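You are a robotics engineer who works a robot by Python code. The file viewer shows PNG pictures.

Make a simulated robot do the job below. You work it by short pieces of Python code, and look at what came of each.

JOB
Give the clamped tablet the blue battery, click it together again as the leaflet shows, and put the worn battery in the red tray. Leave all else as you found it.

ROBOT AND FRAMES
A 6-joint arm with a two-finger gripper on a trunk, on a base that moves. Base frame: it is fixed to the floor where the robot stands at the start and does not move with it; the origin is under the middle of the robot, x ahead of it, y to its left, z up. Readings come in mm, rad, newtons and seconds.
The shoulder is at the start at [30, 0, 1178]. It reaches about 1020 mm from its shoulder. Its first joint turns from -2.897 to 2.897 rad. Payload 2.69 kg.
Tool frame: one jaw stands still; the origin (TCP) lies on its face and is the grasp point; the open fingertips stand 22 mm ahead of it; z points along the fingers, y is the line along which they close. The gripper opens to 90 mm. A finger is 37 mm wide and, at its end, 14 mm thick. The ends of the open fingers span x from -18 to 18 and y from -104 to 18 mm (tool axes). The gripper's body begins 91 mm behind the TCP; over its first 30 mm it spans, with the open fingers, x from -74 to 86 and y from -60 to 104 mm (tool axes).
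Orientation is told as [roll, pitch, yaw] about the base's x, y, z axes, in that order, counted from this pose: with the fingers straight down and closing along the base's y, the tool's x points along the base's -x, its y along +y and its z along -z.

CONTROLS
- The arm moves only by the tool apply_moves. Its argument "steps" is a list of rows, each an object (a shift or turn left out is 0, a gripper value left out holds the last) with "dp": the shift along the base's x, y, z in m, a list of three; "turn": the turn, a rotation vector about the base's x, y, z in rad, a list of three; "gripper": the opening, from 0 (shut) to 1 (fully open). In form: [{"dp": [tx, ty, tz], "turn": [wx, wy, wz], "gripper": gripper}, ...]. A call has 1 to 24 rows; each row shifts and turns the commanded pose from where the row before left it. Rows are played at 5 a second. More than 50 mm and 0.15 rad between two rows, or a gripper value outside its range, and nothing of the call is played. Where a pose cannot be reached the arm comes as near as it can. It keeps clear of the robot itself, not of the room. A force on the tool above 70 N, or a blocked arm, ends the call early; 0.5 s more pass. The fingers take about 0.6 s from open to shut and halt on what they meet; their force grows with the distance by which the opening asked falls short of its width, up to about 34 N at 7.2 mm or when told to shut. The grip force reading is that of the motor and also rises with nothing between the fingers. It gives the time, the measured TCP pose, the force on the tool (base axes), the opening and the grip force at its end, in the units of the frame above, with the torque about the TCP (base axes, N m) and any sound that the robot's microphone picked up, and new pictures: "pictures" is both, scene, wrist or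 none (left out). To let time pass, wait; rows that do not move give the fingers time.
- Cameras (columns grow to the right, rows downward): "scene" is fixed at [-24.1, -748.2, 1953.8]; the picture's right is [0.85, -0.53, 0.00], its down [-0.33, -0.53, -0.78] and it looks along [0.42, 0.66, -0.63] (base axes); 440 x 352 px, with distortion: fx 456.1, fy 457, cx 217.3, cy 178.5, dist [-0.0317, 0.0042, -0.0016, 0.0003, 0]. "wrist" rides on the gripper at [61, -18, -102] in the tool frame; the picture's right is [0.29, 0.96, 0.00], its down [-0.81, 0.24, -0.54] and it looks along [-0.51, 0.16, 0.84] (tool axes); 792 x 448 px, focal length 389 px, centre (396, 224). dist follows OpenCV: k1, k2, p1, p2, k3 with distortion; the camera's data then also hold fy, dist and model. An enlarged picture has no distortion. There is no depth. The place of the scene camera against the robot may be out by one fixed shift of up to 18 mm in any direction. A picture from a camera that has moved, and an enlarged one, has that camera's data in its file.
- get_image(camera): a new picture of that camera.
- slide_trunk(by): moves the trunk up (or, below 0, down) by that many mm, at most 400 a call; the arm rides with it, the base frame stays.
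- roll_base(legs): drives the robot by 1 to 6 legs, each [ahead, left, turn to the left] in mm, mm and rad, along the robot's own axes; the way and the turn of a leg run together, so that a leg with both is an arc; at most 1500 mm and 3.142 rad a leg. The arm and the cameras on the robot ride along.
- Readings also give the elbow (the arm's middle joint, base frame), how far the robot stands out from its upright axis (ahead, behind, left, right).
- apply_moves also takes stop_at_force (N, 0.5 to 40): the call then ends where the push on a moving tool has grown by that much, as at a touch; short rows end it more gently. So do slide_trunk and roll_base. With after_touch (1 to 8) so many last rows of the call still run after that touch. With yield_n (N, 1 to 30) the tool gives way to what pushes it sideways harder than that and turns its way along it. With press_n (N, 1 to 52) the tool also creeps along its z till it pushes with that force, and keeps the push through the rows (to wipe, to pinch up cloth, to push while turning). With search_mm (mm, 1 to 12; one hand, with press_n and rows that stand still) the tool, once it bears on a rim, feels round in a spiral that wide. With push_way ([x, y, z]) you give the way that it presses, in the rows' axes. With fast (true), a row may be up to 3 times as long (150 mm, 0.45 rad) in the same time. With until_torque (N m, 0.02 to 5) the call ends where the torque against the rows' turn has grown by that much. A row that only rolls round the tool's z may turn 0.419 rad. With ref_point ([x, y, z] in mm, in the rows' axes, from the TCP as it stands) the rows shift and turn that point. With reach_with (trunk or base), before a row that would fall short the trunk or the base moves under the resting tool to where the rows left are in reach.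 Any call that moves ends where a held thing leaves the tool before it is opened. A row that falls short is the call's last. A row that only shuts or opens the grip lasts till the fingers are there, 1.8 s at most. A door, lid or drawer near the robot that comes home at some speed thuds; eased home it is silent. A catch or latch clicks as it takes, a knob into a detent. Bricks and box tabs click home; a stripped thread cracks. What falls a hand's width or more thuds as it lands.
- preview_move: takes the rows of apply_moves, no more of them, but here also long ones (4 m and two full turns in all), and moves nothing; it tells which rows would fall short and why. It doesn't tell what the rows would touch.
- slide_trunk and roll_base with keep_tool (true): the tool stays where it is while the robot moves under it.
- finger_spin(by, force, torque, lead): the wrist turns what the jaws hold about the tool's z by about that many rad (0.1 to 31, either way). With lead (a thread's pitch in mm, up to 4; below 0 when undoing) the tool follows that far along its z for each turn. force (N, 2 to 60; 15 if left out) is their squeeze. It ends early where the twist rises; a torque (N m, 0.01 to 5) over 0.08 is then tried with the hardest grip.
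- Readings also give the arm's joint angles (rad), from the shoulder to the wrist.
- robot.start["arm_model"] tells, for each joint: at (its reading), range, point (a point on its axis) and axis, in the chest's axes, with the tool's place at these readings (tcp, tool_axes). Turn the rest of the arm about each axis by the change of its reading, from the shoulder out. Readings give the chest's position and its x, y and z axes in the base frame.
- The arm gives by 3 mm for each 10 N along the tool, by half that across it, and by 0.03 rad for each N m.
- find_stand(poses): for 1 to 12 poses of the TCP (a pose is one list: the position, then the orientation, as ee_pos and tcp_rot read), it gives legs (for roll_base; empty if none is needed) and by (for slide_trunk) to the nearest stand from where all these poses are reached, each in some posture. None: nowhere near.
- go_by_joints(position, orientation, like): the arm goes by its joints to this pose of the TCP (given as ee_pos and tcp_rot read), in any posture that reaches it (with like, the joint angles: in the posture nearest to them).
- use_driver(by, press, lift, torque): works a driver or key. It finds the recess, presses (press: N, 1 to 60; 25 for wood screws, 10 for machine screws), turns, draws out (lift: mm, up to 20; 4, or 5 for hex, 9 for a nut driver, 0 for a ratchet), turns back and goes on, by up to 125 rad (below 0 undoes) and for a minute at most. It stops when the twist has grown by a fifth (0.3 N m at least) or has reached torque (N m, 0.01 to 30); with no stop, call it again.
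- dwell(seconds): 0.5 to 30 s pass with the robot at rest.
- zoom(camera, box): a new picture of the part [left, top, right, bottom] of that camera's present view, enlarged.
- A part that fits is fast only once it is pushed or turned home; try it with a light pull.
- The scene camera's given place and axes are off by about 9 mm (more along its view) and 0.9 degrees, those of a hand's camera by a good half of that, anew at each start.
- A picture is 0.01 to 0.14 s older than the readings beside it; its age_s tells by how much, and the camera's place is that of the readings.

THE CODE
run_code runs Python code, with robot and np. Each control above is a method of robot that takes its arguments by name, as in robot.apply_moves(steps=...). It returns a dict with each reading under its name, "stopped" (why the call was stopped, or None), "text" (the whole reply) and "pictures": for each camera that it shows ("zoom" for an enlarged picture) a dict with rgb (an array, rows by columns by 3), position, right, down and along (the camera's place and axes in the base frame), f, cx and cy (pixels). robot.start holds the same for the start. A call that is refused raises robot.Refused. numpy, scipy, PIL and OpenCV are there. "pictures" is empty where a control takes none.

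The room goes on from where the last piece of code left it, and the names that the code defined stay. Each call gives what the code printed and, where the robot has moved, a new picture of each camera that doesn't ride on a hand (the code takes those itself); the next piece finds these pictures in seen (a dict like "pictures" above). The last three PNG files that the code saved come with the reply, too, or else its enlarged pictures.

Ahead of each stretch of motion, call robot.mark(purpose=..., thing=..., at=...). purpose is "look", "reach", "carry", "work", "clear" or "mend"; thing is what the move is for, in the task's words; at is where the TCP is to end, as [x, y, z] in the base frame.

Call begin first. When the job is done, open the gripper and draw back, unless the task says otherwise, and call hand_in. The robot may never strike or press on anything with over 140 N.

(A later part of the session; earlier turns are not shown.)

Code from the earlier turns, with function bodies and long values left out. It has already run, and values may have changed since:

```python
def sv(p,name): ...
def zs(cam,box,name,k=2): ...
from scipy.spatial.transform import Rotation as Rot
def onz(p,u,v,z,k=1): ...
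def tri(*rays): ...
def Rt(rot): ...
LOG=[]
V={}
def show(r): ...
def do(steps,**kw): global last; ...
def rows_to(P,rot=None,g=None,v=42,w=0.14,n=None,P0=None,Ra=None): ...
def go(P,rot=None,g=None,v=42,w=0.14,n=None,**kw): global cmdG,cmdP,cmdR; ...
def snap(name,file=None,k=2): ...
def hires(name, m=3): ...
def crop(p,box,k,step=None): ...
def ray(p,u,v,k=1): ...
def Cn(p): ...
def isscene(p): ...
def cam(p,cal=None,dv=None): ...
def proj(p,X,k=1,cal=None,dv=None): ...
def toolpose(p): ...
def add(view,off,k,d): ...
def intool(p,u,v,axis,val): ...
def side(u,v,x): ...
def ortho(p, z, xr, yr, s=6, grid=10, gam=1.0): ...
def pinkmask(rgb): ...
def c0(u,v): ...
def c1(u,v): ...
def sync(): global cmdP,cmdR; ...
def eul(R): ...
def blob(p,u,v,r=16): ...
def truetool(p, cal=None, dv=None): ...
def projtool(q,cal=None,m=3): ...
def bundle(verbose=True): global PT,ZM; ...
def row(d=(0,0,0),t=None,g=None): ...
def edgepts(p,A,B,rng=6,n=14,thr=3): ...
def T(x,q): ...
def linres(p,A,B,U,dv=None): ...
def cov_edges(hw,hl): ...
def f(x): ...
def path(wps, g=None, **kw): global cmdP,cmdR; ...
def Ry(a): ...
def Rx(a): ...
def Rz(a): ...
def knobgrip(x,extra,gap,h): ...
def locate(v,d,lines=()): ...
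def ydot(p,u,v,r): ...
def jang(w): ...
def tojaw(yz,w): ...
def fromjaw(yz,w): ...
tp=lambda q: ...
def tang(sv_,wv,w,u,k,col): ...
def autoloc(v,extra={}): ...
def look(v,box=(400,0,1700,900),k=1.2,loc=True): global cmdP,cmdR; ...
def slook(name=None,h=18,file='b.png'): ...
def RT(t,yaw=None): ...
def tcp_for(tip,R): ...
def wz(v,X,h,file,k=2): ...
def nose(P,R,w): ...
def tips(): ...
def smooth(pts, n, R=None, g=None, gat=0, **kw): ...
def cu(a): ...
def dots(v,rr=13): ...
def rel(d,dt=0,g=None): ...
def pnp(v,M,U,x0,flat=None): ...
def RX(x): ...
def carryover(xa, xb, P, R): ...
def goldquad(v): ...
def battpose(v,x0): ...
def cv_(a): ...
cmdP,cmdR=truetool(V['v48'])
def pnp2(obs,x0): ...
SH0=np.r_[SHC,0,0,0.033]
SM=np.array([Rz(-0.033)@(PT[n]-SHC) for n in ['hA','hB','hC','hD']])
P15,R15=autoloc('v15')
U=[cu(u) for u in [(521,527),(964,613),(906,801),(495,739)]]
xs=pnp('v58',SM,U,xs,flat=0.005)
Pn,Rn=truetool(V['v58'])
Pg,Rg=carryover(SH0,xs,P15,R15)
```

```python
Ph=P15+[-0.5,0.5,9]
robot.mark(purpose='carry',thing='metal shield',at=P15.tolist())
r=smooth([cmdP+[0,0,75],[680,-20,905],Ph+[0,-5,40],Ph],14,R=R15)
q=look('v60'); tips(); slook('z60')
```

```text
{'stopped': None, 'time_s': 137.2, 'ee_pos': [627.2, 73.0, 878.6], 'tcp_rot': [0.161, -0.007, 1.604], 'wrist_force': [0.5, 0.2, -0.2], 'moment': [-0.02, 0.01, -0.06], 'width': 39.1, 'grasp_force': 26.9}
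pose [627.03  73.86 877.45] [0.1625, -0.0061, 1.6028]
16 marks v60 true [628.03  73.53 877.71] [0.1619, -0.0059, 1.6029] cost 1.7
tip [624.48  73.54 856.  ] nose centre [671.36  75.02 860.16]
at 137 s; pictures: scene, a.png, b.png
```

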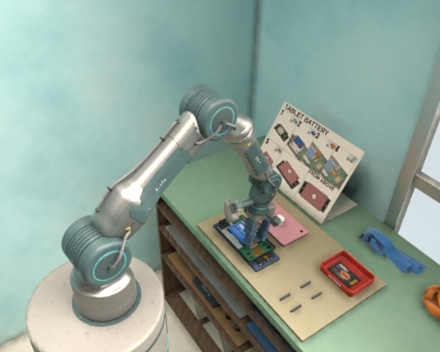

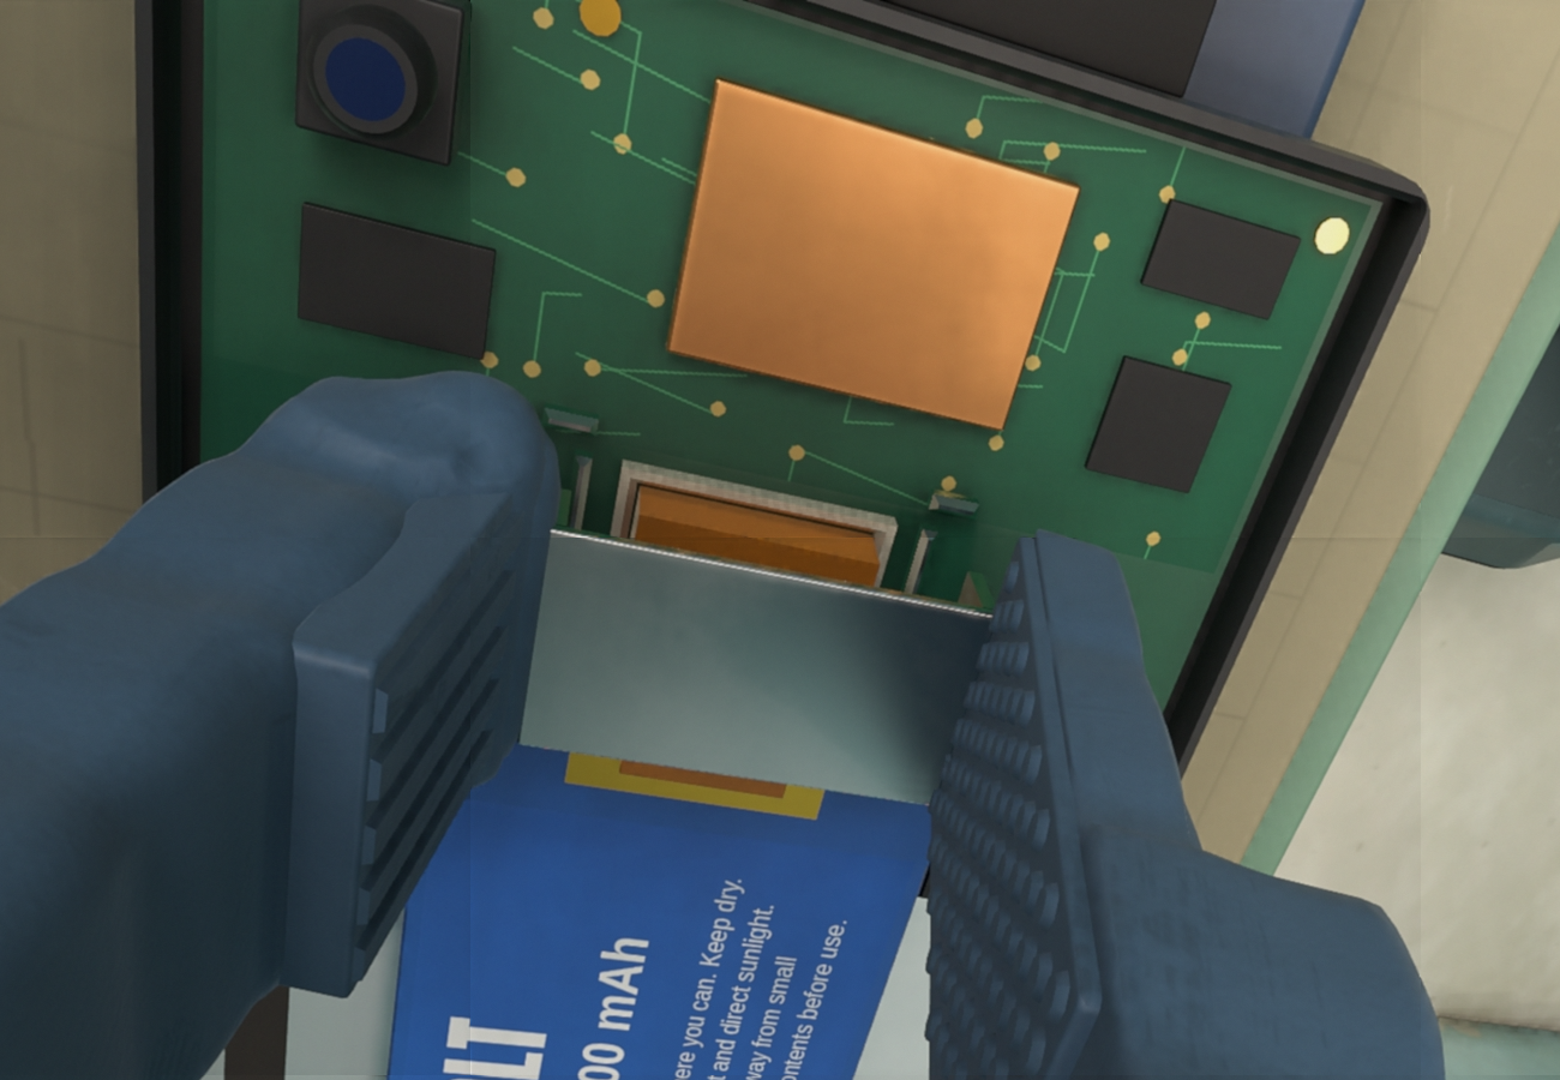

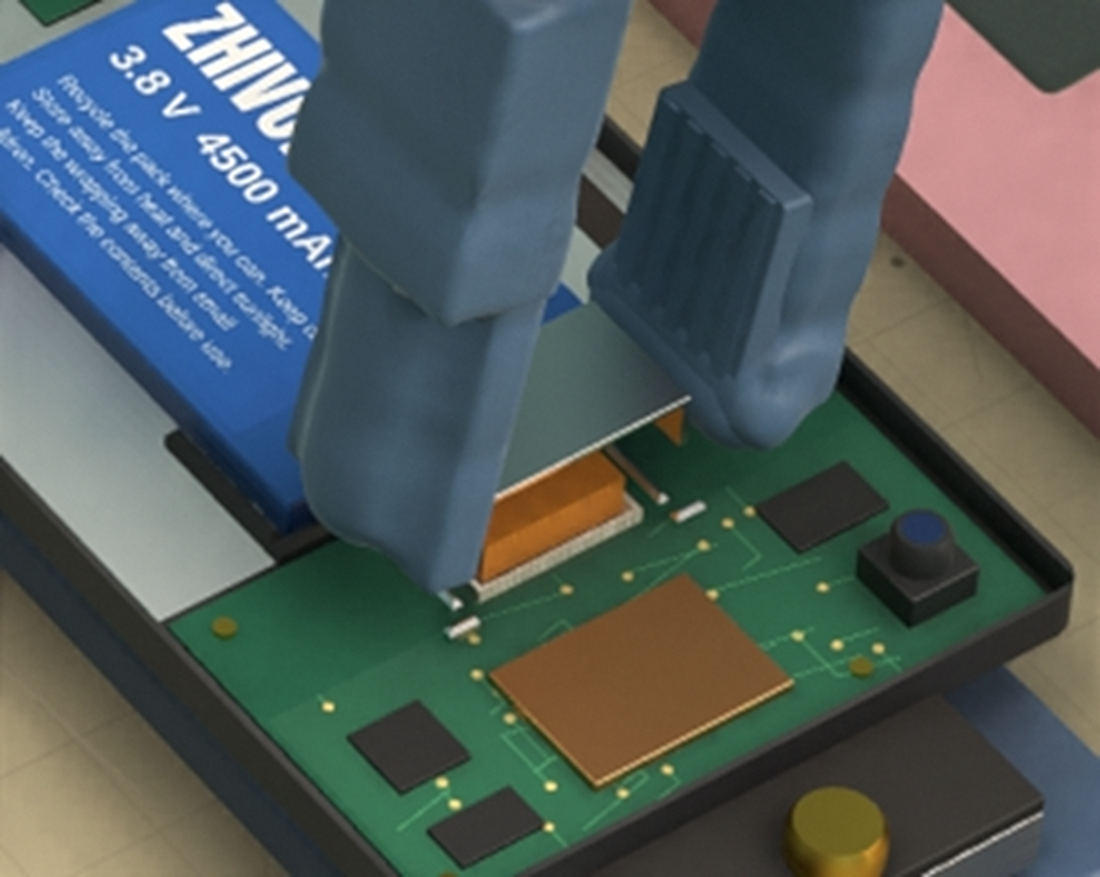

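```python
ia=[0,1,3]
x15=pnp('v15',SM[ia],[cu(u) for u in [(550,539.5),(991,622),(519,752)]],SH0,flat=0.002)
x60=pnp('v60',SM[ia],[cu(u) for u in [(551,530.5),(993,617),(520,745)]],SH0+[0,0,12,0,0,0],flat=0.002)
Pn,Rn=truetool(V['v60']); Ps,Rs=carryover(x60,x15,Pn,Rn); print(Ps,eul(Rs),Ps-Pn)
# from the mat
S=[onz(V['v58'],*cu(u),812.4) for u in [(127.5,46),(989.5,298),(600.5,842.5)]]
d={}
for i,u in enumerate([(148.5,41.5),(1021,300.5),(619,852)]):
    PT['t%d'%i]=S[i]; d['t%d'%i]=cu(u)
P59,R59=locate('v59',d)
x59=pnp('v59',SM[ia],[cu(u) for u in [(551,530.5),(993,617),(520,745)]],xs,flat=0.002)
print(xs)
Ps2,Rs2=carryover(xs,SH0,P59,R59); print(Ps2,eul(Rs2))
```

```text
pose [644.69  76.55 848.31] [ 0.49 -0.47 43.08] rms 0.68
pose [644.26  77.48 860.48] [ 0.58 -0.25 37.76] rms 0.73
[628.47  72.52 865.54] [0.1617, -0.0058, 1.6082] [  0.44  -1.01 -12.17]
v59 true [691.18 -54.83 838.31] [0.167, -0.0037, 1.6044] cost 2.8
pose [707.32 -50.9  820.98] [ 0.48 -0.13 37.09] rms 0.63
[707.63 -51.1  822.12   0.     0.     0.04]
[628.58  72.44 865.13] [0.1663, -0.0023, 1.6008]
at 137 s; pictures: none, as the robot has not moved
```

```python
SHT=np.array([628.5,72.5,865.3])
r=path([(np.array([628.3,72.6,874.5]),None,2),(np.array([628.3,72.5,869.0]),None,3)],stop_at_force=4)
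q=look('v61'); tips(); slook('z61'); print(SHT-cmdP)
```

```text
{'stopped': None, 'time_s': 138.7, 'ee_pos': [628.2, 70.8, 867.4], 'tcp_rot': [0.155, -0.004, 1.606], 'wrist_force': [0.8, 0.6, -0.9], 'moment': [0.02, 0.02, 0.03], 'width': 39.1, 'grasp_force': 26.7}
pose [628.54  71.23 867.67] [0.1573, -0.0012, 1.6046]
16 marks v61 true [628.86  72.2  867.4 ] [0.1571, -0.0018, 1.6039] cost 1.6
tip [625.42  72.12 845.67] nose centre [672.28  73.67 850.06]
[-0.36  0.3  -2.1 ]
at 139 s; pictures: scene, a.png, b.png
```

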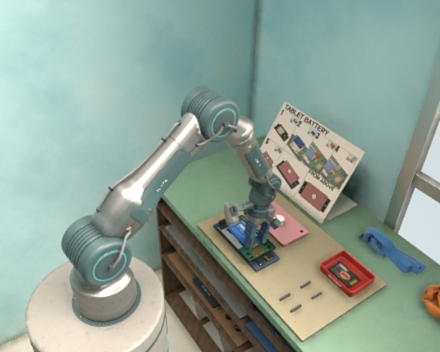

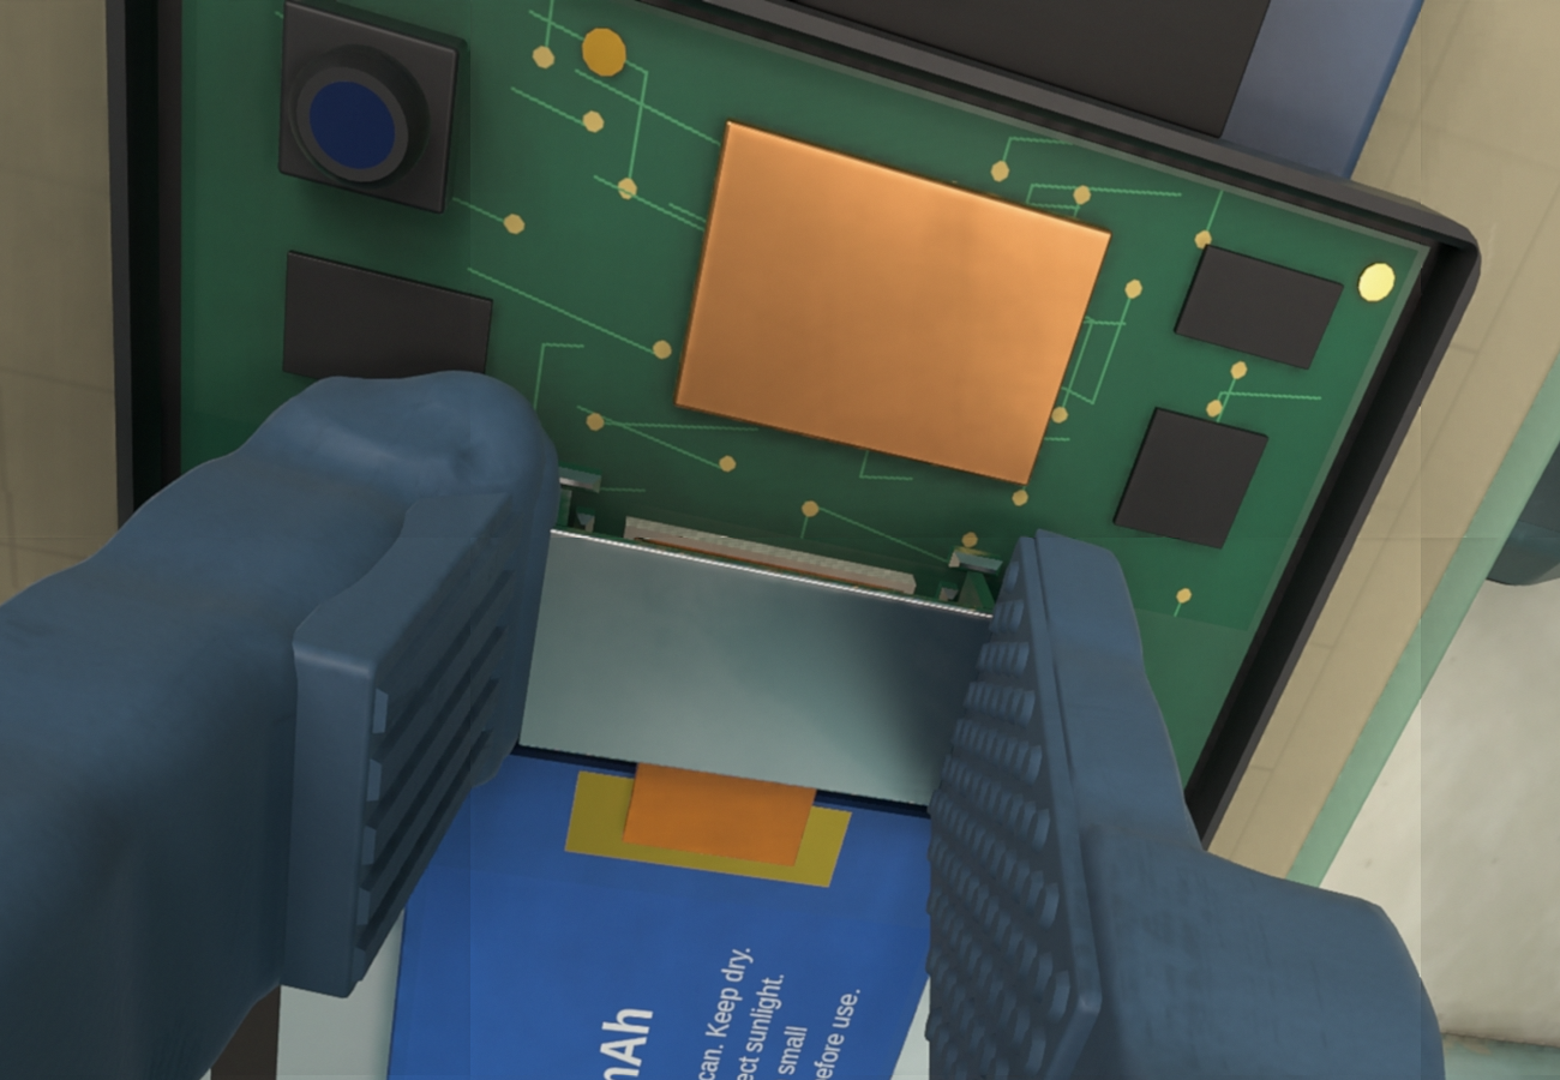

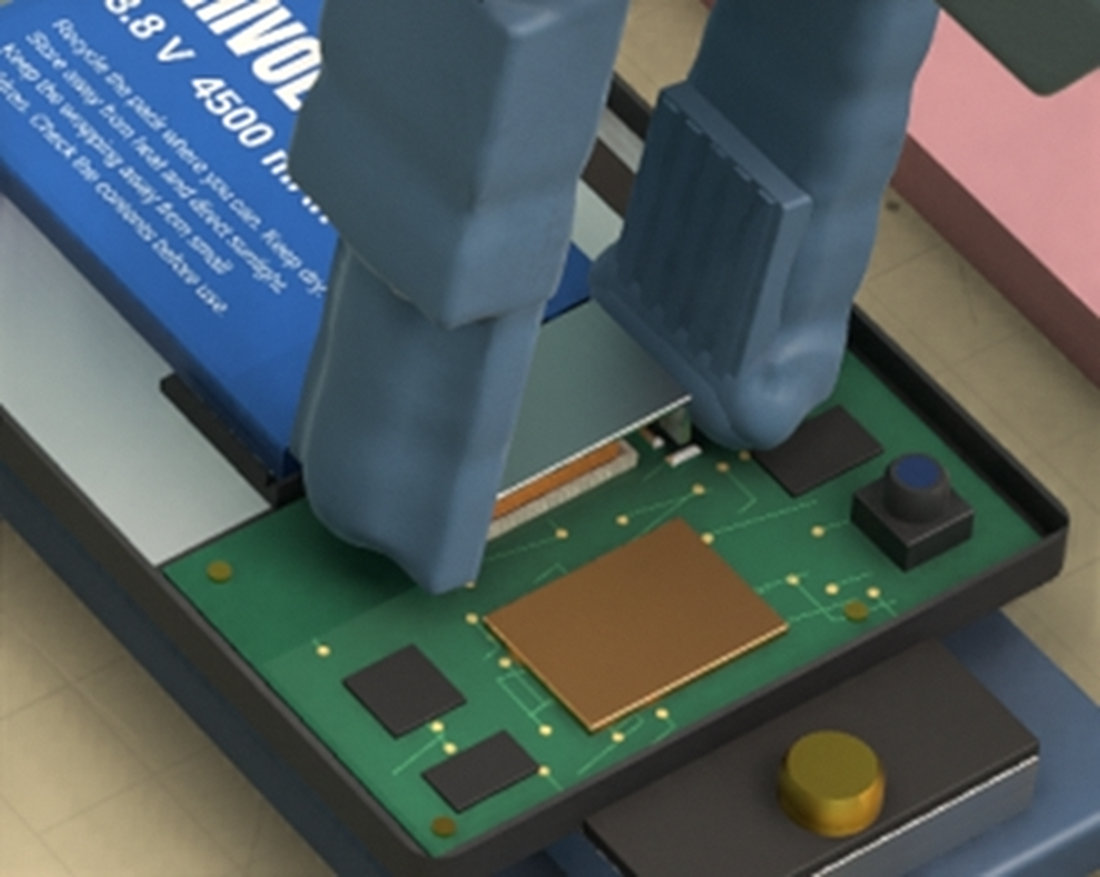

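```python
robot.mark(purpose='work',thing='metal shield',at=SHT.tolist())
r=do([row((-0.35,0.3,-0.5),(0,0.004,0)),row((-0.1,0,-0.8))]+[row((-0.08,0,-1)) for i in range(6)],stop_at_force=12); sync()
q=look('v62'); tips(); slook('z62'); print(SHT-cmdP)
```

```text
{'stopped': None, 'time_s': 140.5, 'ee_pos': [628.6, 72.3, 864.1], 'tcp_rot': [0.162, -0.008, 1.604], 'wrist_force': [-0.3, 1.7, 11.9], 'moment': [-0.05, 0.01, 0.0], 'width': 39.1, 'grasp_force': 26.6}
    ['heard: snap']
pose [628.94  72.13 865.41] [0.1622, -0.0088, 1.603]
15 marks v62 true [628.91  72.34 865.08] [0.1621, -0.0089, 1.6031] cost 0.3
tip [625.36  72.42 843.36] nose centre [672.24  73.89 847.52]
[-0.41  0.16  0.22]
at 141 s; pictures: scene, a.png, b.png
```

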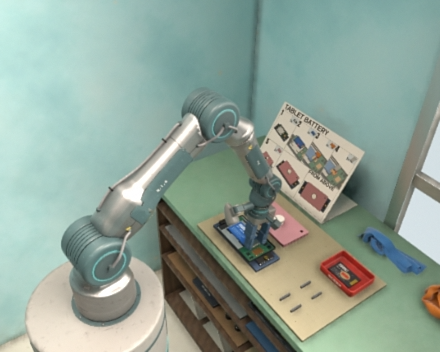

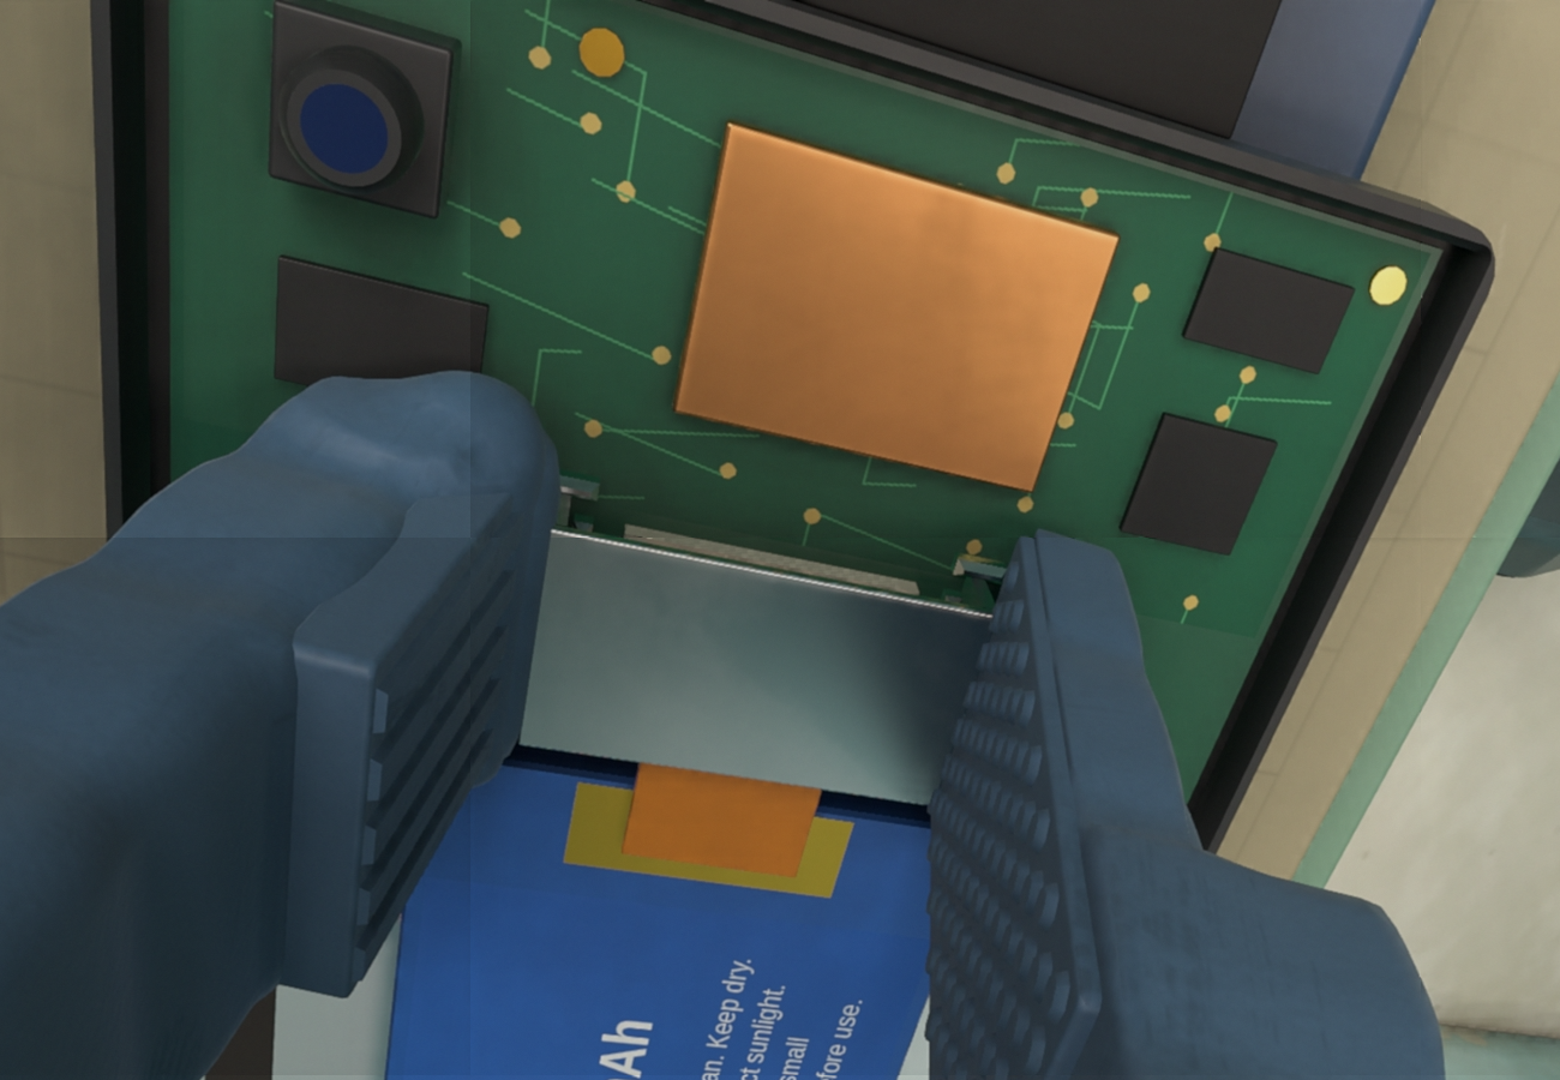

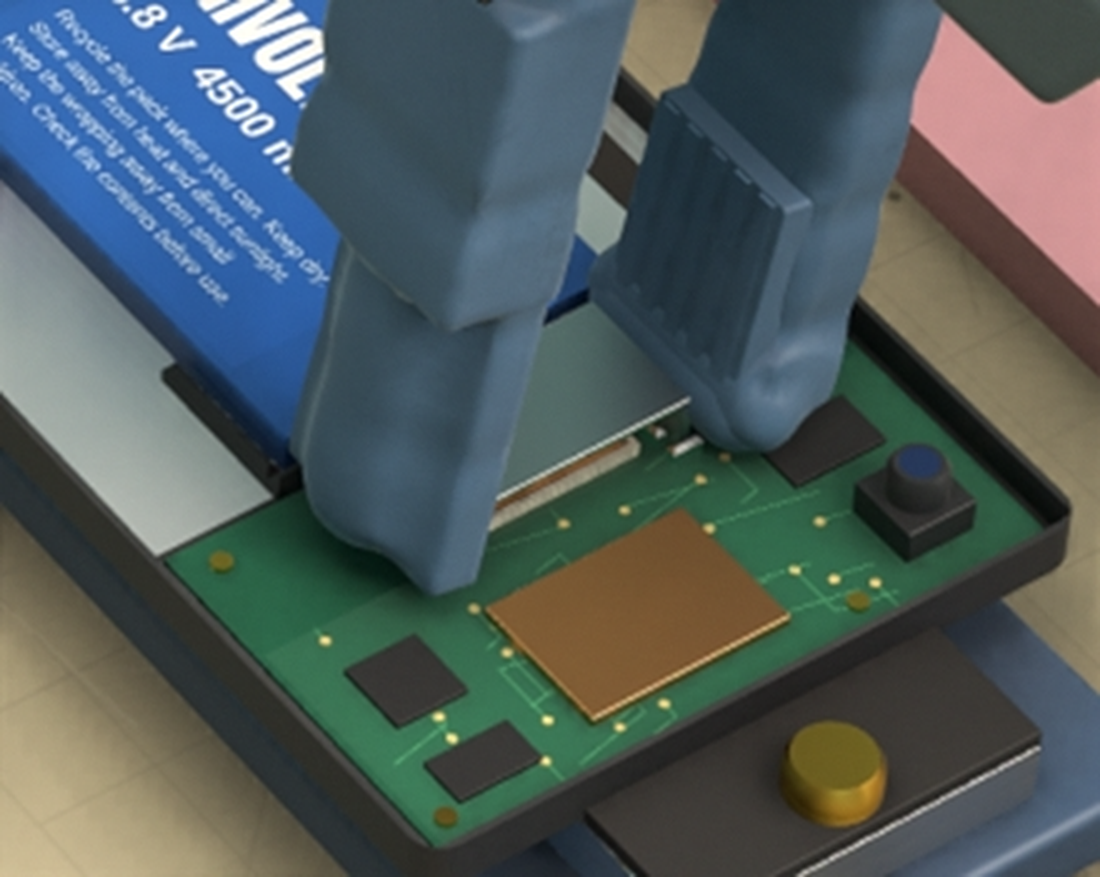

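```python
for i,r in enumerate(LOG):
    t=r['text']; h=[l for l in t.splitlines() if 'heard' in l or 'mean force' in l]
    print(i,r.get('time_s'),np.round(r['ee_pos'],1).tolist(),np.round(r['wrist_force'],1).tolist(),r['width'],(r['stopped'] or '')[:20],h)
```

```text
0 2.5 [496.6, 200.8, 1016.9] [0.2, 0.2, 0.3] 72.1  []
1 4.4 [612.3, 110.2, 943.4] [-0.4, 0.6, 0.3] 56.0  []
2 5.6 [622.4, 119.1, 892.1] [-0.3, -0.3, 0.1] 50.0  []
3 8.1 [622.5, 117.2, 873.5] [0.4, -0.5, 1.4] 45.8 stopped in row 7: th []
4 9.5 [625.6, 117.4, 873.1] [5.8, -0.5, -0.6] 36.5  ['mean force: [6.55, 0.19, 0.58]']
5 11.4 [625.0, 117.8, 885.2] [-0.4, 0.3, 0.2] 36.5  ['mean force: [0.26, 0.27, -0.49]', 'heard: pop']
6 12.7 [695.0, 127.9, 910.2] [-0.1, 0.4, 0.1] 0.2 stopped in row 4: th []
7 14.4 [694.8, 128.1, 894.3] [0.2, 0.5, -0.6] 0.2  []
8 16.1 [636.9, 120.6, 889.7] [-1.1, 0.1, 0.8] 49.7  []
9 18.3 [639.3, 119.6, 878.8] [-0.4, 0.6, 1.3] 36.3  ['mean force: [-0.01, 0.83, 1.6]']
10 20.3 [641.1, 120.6, 897.3] [-0.6, 0.0, -0.8] 36.3  []
11 23.7 [778.6, 129.2, 855.1] [-0.5, 0.5, -1.4] 36.3  []
12 25.4 [778.4, 127.7, 847.6] [0.2, -0.1, 0.5] 36.3 stopped in row 6: th []
13 27.5 [771.6, 127.1, 896.8] [-0.1, -0.9, 0.5] 54.5  []
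14 29.4 [624.0, 64.9, 903.8] [0.0, 0.7, -0.3] 54.5  []
15 30.5 [623.0, 73.7, 873.0] [0.0, 0.9, 0.3] 48.3  []
16 31.3 [626.4, 71.1, 867.1] [0.1, -0.2, 0.7] 44.9  []
17 32.7 [625.1, 70.6, 865.8] [0.3, -0.6, 0.6] 45.8 stopped in row 4: th []
18 33.7 [627.0, 72.6, 865.2] [2.0, 2.2, 2.5] 39.4  ['mean force: [1.17, 1.1, 3.5]']
19 35.4 [628.3, 71.9, 875.6] [-0.2, -0.4, -1.0] 39.4  ['heard: pop']
20 38.7 [688.7, -53.7, 849.4] [-0.6, 0.0, 0.2] 39.4  []
21 40.7 [690.6, -55.4, 838.3] [1.4, 1.0, 0.8] 39.4 stopped in row 8: th []
22 42.1 [688.5, -55.7, 850.5] [0.4, -0.3, 0.8] 48.2  []
23 44.7 [632.3, 72.4, 878.2] [0.4, -0.4, 0.7] 33.2  []
24 45.7 [636.9, 71.8, 870.3] [0.1, -0.1, -0.2] 25.6  []
25 47.5 [639.1, 70.9, 866.3] [-0.1, 1.0, 0.6] 25.6 stopped in row 6: th []
26 48.6 [638.6, 70.9, 866.2] [2.7, -0.7, 3.8] 15.4  ['mean force: [2.35, -0.05, 4.04]']
27 49.5 [637.5, 72.2, 867.8] [0.9, 0.5, 4.9] 26.3  []
28 50.9 [638.2, 71.5, 866.6] [2.5, -1.4, 9.3] 18.2  ['mean force: [2.88, -1.05, 9.02]']
29 53.0 [636.6, 71.6, 867.9] [-3.0, 0.2, 12.6] 21.2  ['mean force: [-3.56, 0.08, 12.69]']
30 53.7 [635.9, 72.2, 868.1] [-1.5, -1.3, 5.9] 22.4  []
31 54.6 [639.6, 73.3, 868.5] [-0.1, 0.3, 0.1] 23.8  []
32 56.0 [637.7, 72.1, 864.8] [-1.5, -0.2, 3.3] 23.4  ['mean force: [-0.05, -0.91, 2.43]']
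33 56.9 [637.5, 72.3, 865.7] [-1.2, -2.5, 7.7] 20.3  ['mean force: [-1.49, -1.88, 5.95]']
34 58.1 [638.1, 72.6, 874.0] [0.6, -0.5, -0.2] 31.9  []
35 61.8 [641.3, 95.4, 873.7] [-0.2, -0.7, 0.5] 31.9  []
36 62.4 [645.5, 94.9, 869.7] [-0.4, -0.1, -0.2] 31.9  []
37 64.3 [644.5, 93.8, 866.9] [0.6, 0.7, 1.6] 31.9 stopped in row 6: th []
38 65.4 [646.0, 92.5, 871.2] [-2.9, -2.2, 9.8] 23.9  ['mean force: [-1.51, -2.12, 8.29]']
39 67.2 [645.7, 94.9, 866.3] [-2.1, -0.5, 6.0] 31.8  ['mean force: [-2.31, -0.85, 5.19]']
40 68.5 [646.5, 93.7, 866.5] [1.8, -0.1, 3.1] 28.1  ['mean force: [1.46, 0.54, 3.3]', 'heard: pop']
41 69.9 [646.4, 93.1, 874.3] [0.1, 0.3, -0.8] 28.1  []
42 73.5 [630.9, -43.1, 845.7] [0.6, 0.1, 0.3] 28.1  []
43 75.3 [628.6, -42.8, 836.8] [-0.7, 0.8, 1.6] 28.1 stopped in row 7: th []
44 76.9 [630.7, -40.6, 851.0] [-0.2, 0.2, 0.4] 32.1  []
45 81.2 [614.6, 134.9, 882.2] [0.0, -0.5, 0.4] 61.2  []
46 82.0 [614.0, 133.0, 864.0] [0.4, -0.5, 0.1] 61.2  []
47 83.6 [613.5, 133.8, 860.3] [-0.7, -0.4, 1.4] 61.2 stopped in row 6: th []
48 84.9 [615.5, 135.7, 861.3] [3.1, 1.0, 1.2] 57.1  ['mean force: [2.29, 0.57, 0.59]']
49 86.6 [615.9, 136.0, 872.0] [-0.1, -0.2, -0.7] 57.1  []
50 90.4 [717.8, -169.1, 887.5] [0.5, 2.0, -0.9] 57.1  []
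51 92.8 [804.7, -167.7, 843.3] [-0.4, -0.1, -0.1] 57.1  []
52 94.5 [806.4, -168.5, 837.8] [-1.0, 0.6, -0.7] 57.1 stopped in row 6: th []
53 96.3 [804.9, -168.3, 867.8] [0.1, -0.2, -0.6] 62.8  []
54 98.4 [589.4, -160.9, 859.6] [-0.2, -0.3, -0.6] 62.8  []
55 99.4 [588.8, -161.2, 840.9] [0.1, 0.2, 0.5] 62.8  []
56 100.6 [591.2, -160.8, 842.6] [-0.3, -0.1, -0.1] 57.0  ['mean force: [-0.04, -0.1, 0.04]']
57 105.0 [616.0, 133.8, 869.2] [-0.6, -0.6, -0.4] 57.0  []
58 105.5 [613.4, 138.0, 864.9] [0.1, -0.4, -1.2] 57.0  []
59 107.4 [616.0, 136.8, 859.6] [1.4, -0.5, 0.8] 57.0 stopped in row 7: th []
60 108.3 [616.1, 136.8, 859.6] [-0.1, 2.4, 5.6] 57.0  ['mean force: [0.33, 2.3, 5.85]']
61 109.6 [614.5, 135.4, 873.6] [0.0, 0.3, -0.4] 60.9  []
62 113.9 [628.9, -41.5, 850.7] [1.0, 0.1, -0.6] 32.6  []
63 114.6 [626.8, -39.8, 843.0] [-1.3, 0.1, -0.3] 32.6  []
64 116.3 [627.6, -40.6, 839.8] [-0.2, -0.4, 2.5] 32.3 stopped in row 6: th []
65 117.6 [627.8, -42.1, 838.0] [0.1, 0.7, 1.1] 28.0  ['mean force: [0.06, 0.2, 0.48]']
66 118.7 [628.2, -42.5, 847.5] [0.1, 0.5, 0.6] 28.0  []
67 122.1 [645.5, 93.4, 872.4] [-0.1, 0.0, -0.7] 28.0  []
68 122.7 [644.7, 91.8, 869.7] [0.4, 0.2, 0.1] 28.0  []
69 124.3 [643.6, 93.1, 865.7] [1.7, 0.3, 0.4] 28.0 stopped in row 6: th ['heard: snap']
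70 125.2 [644.2, 92.5, 867.6] [-0.8, 1.1, -2.6] 28.0  ['mean force: [-0.37, 1.19, -3.6]']
71 127.1 [645.3, 93.0, 880.6] [0.5, -0.7, 1.0] 31.8  []
72 130.7 [687.0, -54.0, 850.7] [1.2, 0.1, -1.3] 46.6  []
73 132.2 [688.0, -56.2, 840.6] [0.2, 0.4, -0.5] 46.6  []
74 134.0 [689.8, -54.2, 837.6] [0.5, 1.2, 1.8] 39.1  ['mean force: [-0.18, -0.08, 0.8]']
75 137.2 [627.2, 73.0, 878.6] [0.5, 0.2, -0.2] 39.1  []
76 138.7 [628.2, 70.8, 867.4] [0.8, 0.6, -0.9] 39.1  []
77 140.5 [628.6, 72.3, 864.1] [-0.3, 1.7, 11.9] 39.1  ['heard: snap']
at 141 s; pictures: none, as the robot has not moved
```

```python
import re
def mf(r):
    m=re.search(r'mean force: \[(.*?)\]',r['text']); return np.array([float(x) for x in m.group(1).split(',')]) if m else np.array(r['wrist_force'])
r=do([row((0.1,0,1.6))]*3+[row(),row(),row()]); F=mf(r)
if F[2]>-1.5 and 'pop' not in r['text']:
    dz=min(2.0,(F[2]+2.5)/2.6); r=do([row((0,0,dz))]+[row(),row(),row()])
sync(); q=look('v63'); print(SHT-cmdP)
```

```text
{'stopped': None, 'time_s': 141.8, 'ee_pos': [628.4, 72.6, 864.3], 'tcp_rot': [0.163, -0.009, 1.601], 'wrist_force': [2.0, 2.4, 0.6], 'moment': [0.07, 0.01, -0.04], 'width': 39.1, 'grasp_force': 26.7}
    ['mean force: [1.25, 3.06, 0.69]']
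{'stopped': None, 'time_s': 142.7, 'ee_pos': [628.6, 70.9, 864.9], 'tcp_rot': [0.164, -0.009, 1.604], 'wrist_force': [-0.3, 2.9, -0.4], 'moment': [0.09, -0.03, -0.02], 'width': 39.1, 'grasp_force': 26.3}
    ['mean force: [0.45, 3.02, -1.38]', 'heard: pop']
pose [628.58  72.09 865.97] [0.164, -0.0105, 1.6026]
16 marks v63 true [628.45  72.31 865.7 ] [0.1641, -0.0105, 1.6026] cost 0.4
[ 0.05  0.19 -0.4 ]
at 143 s; pictures: scene, a.png
```

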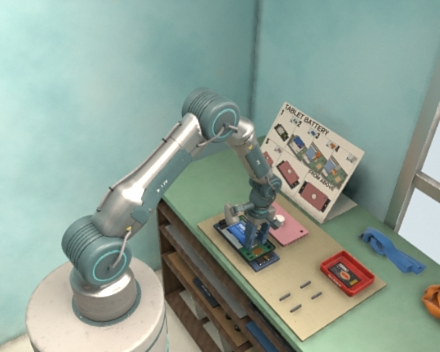

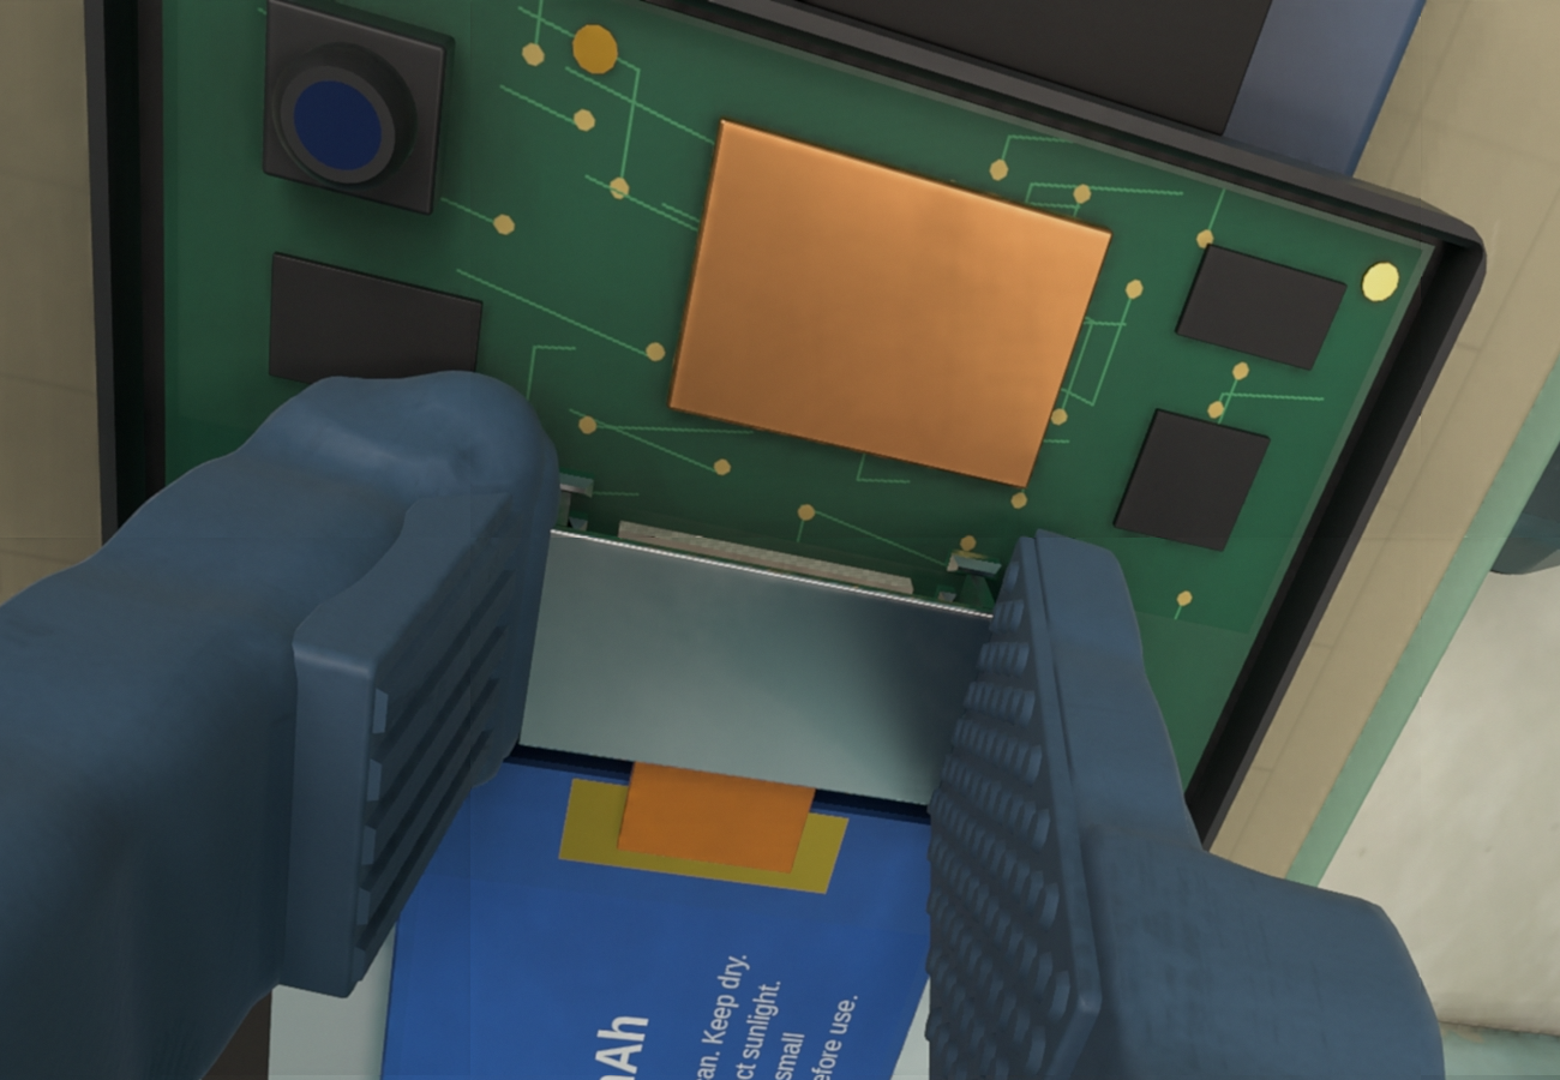

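```python
robot.mark(purpose='mend',thing='metal shield',at=(SHT+[0,0,8]).tolist())
RSH=Rt([0.165,-0.003,1.603])
r=path([(SHT+[0,0.3,3],None,1),(SHT+[0,0.3,8],RSH,2)])
q=look('v64'); print(SHT-cmdP); slook('z64')
```

```text
{'stopped': None, 'time_s': 143.7, 'ee_pos': [627.6, 72.3, 873.3], 'tcp_rot': [0.163, 0.005, 1.607], 'wrist_force': [0.8, -0.3, 0.2], 'moment': [0.02, -0.02, -0.01], 'width': 39.1, 'grasp_force': 27.2}
pose [627.76  71.66 873.84] [0.1637, 0.0046, 1.6043]
15 marks v64 true [627.9   72.11 873.22] [0.1636, 0.0045, 1.6038] cost 1.0
[ 0.6   0.39 -7.92]
at 144 s; pictures: scene, a.png, b.png
```

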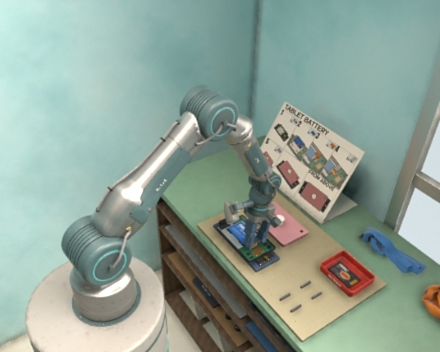

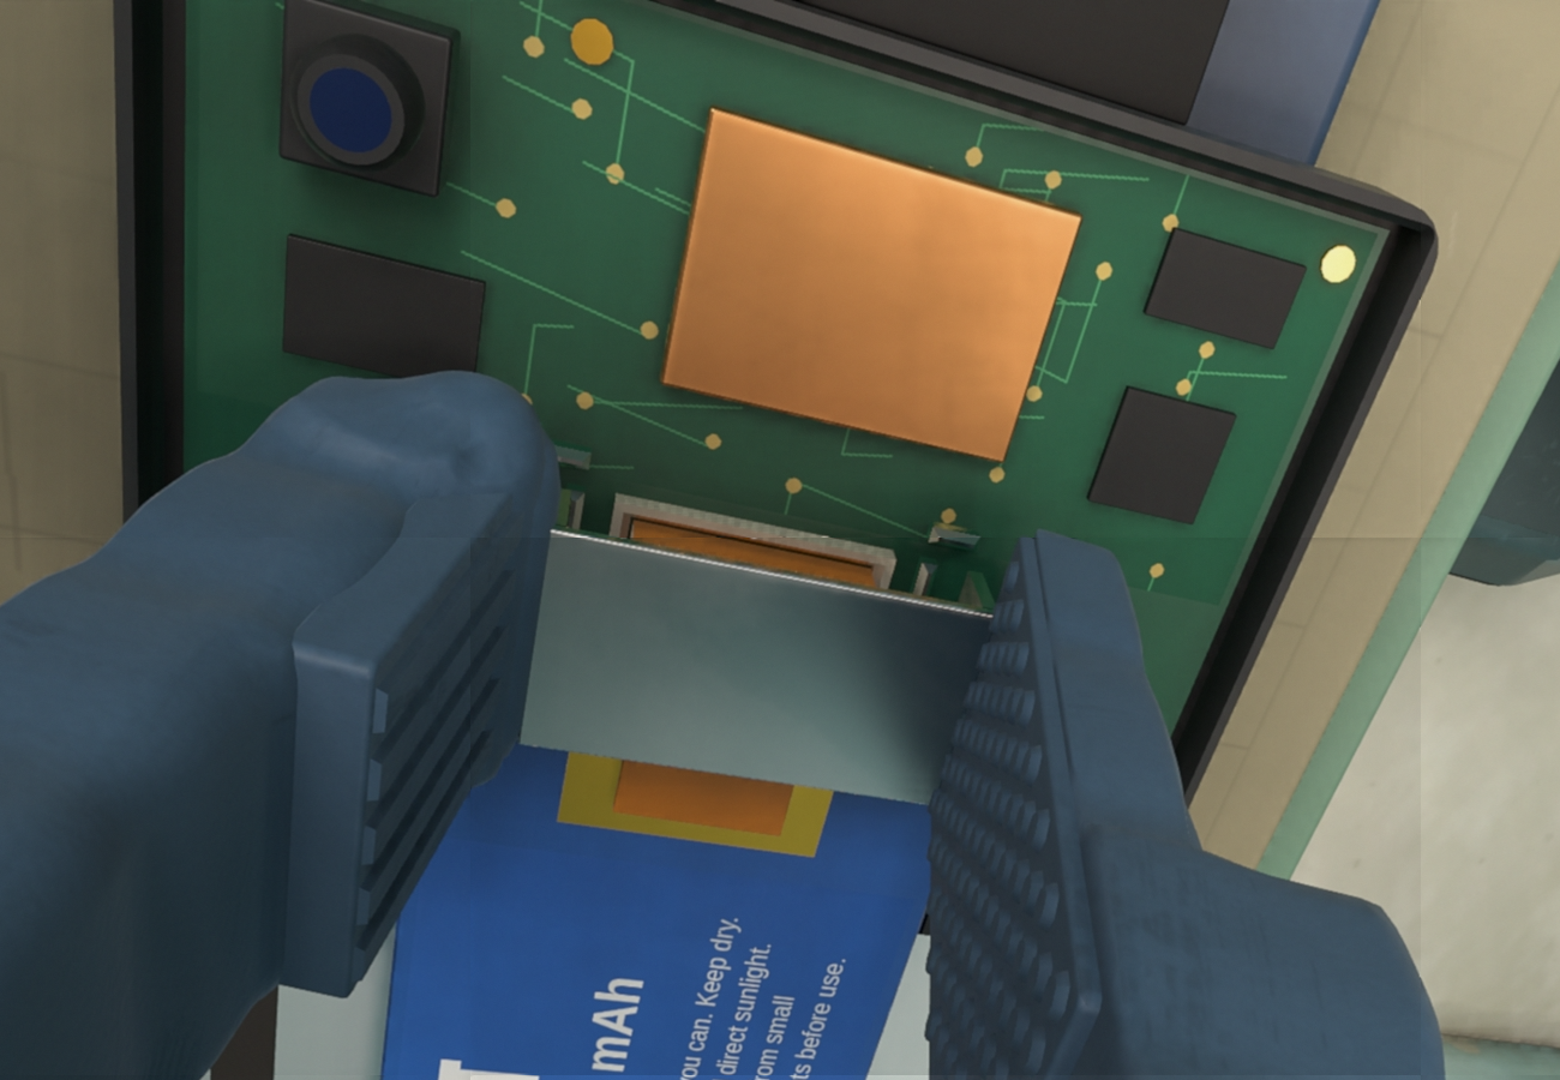

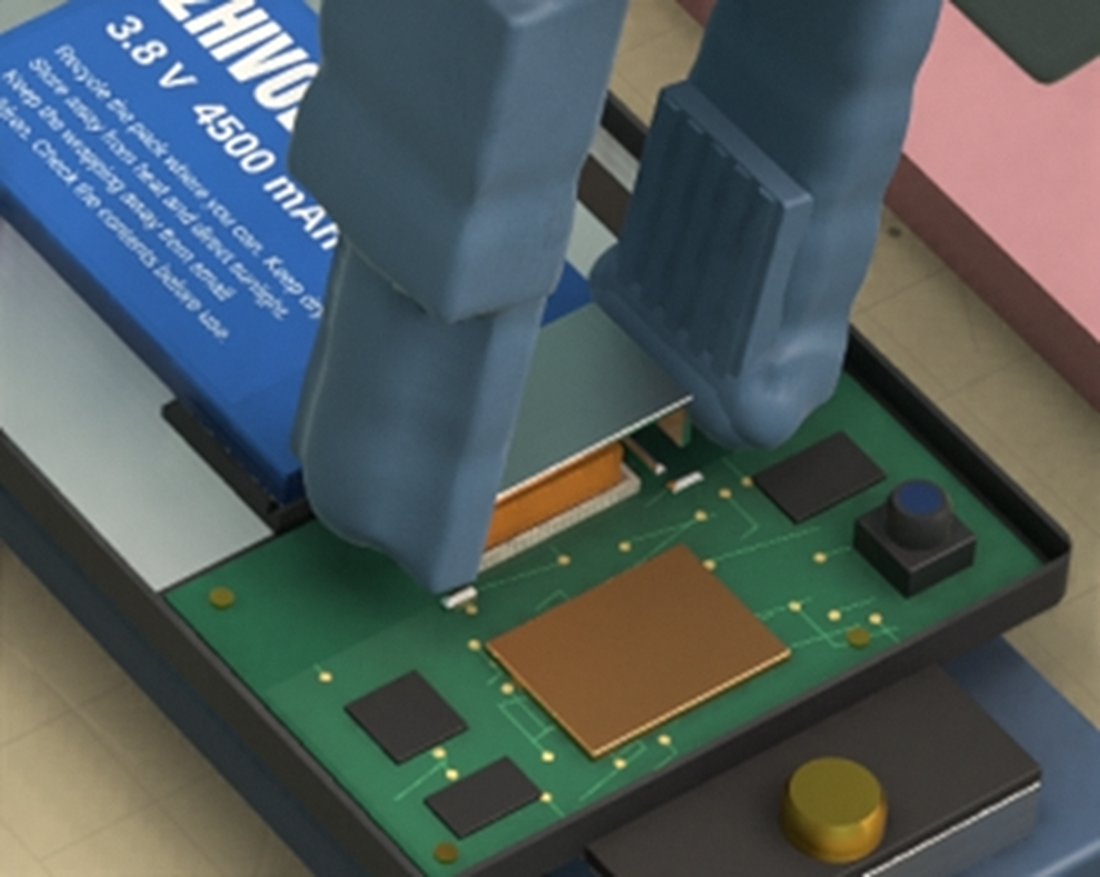

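```python
robot.mark(purpose='work',thing='metal shield',at=SHT.tolist())
r=path([(np.array([628.1,72.9,870.5]),Rt([0.164,0.0,1.603]),2),(np.array([628.1,72.9,868.2]),None,2)],stop_at_force=4)
q=look('v65'); print(SHT-cmdP)
```

```text
{'stopped': None, 'time_s': 145.0, 'ee_pos': [627.5, 73.1, 868.9], 'tcp_rot': [0.163, 0.005, 1.606], 'wrist_force': [0.9, 0.8, 0.6], 'moment': [0.01, 0.01, 0.01], 'width': 39.1, 'grasp_force': 26.9}
pose [627.15  73.81 868.44] [0.162, 0.0069, 1.6022]
14 marks v65 true [628.06  73.31 868.88] [0.1616, 0.0071, 1.6025] cost 1.9
[ 0.44 -0.81 -3.58]
at 145 s; pictures: scene, a.png
```

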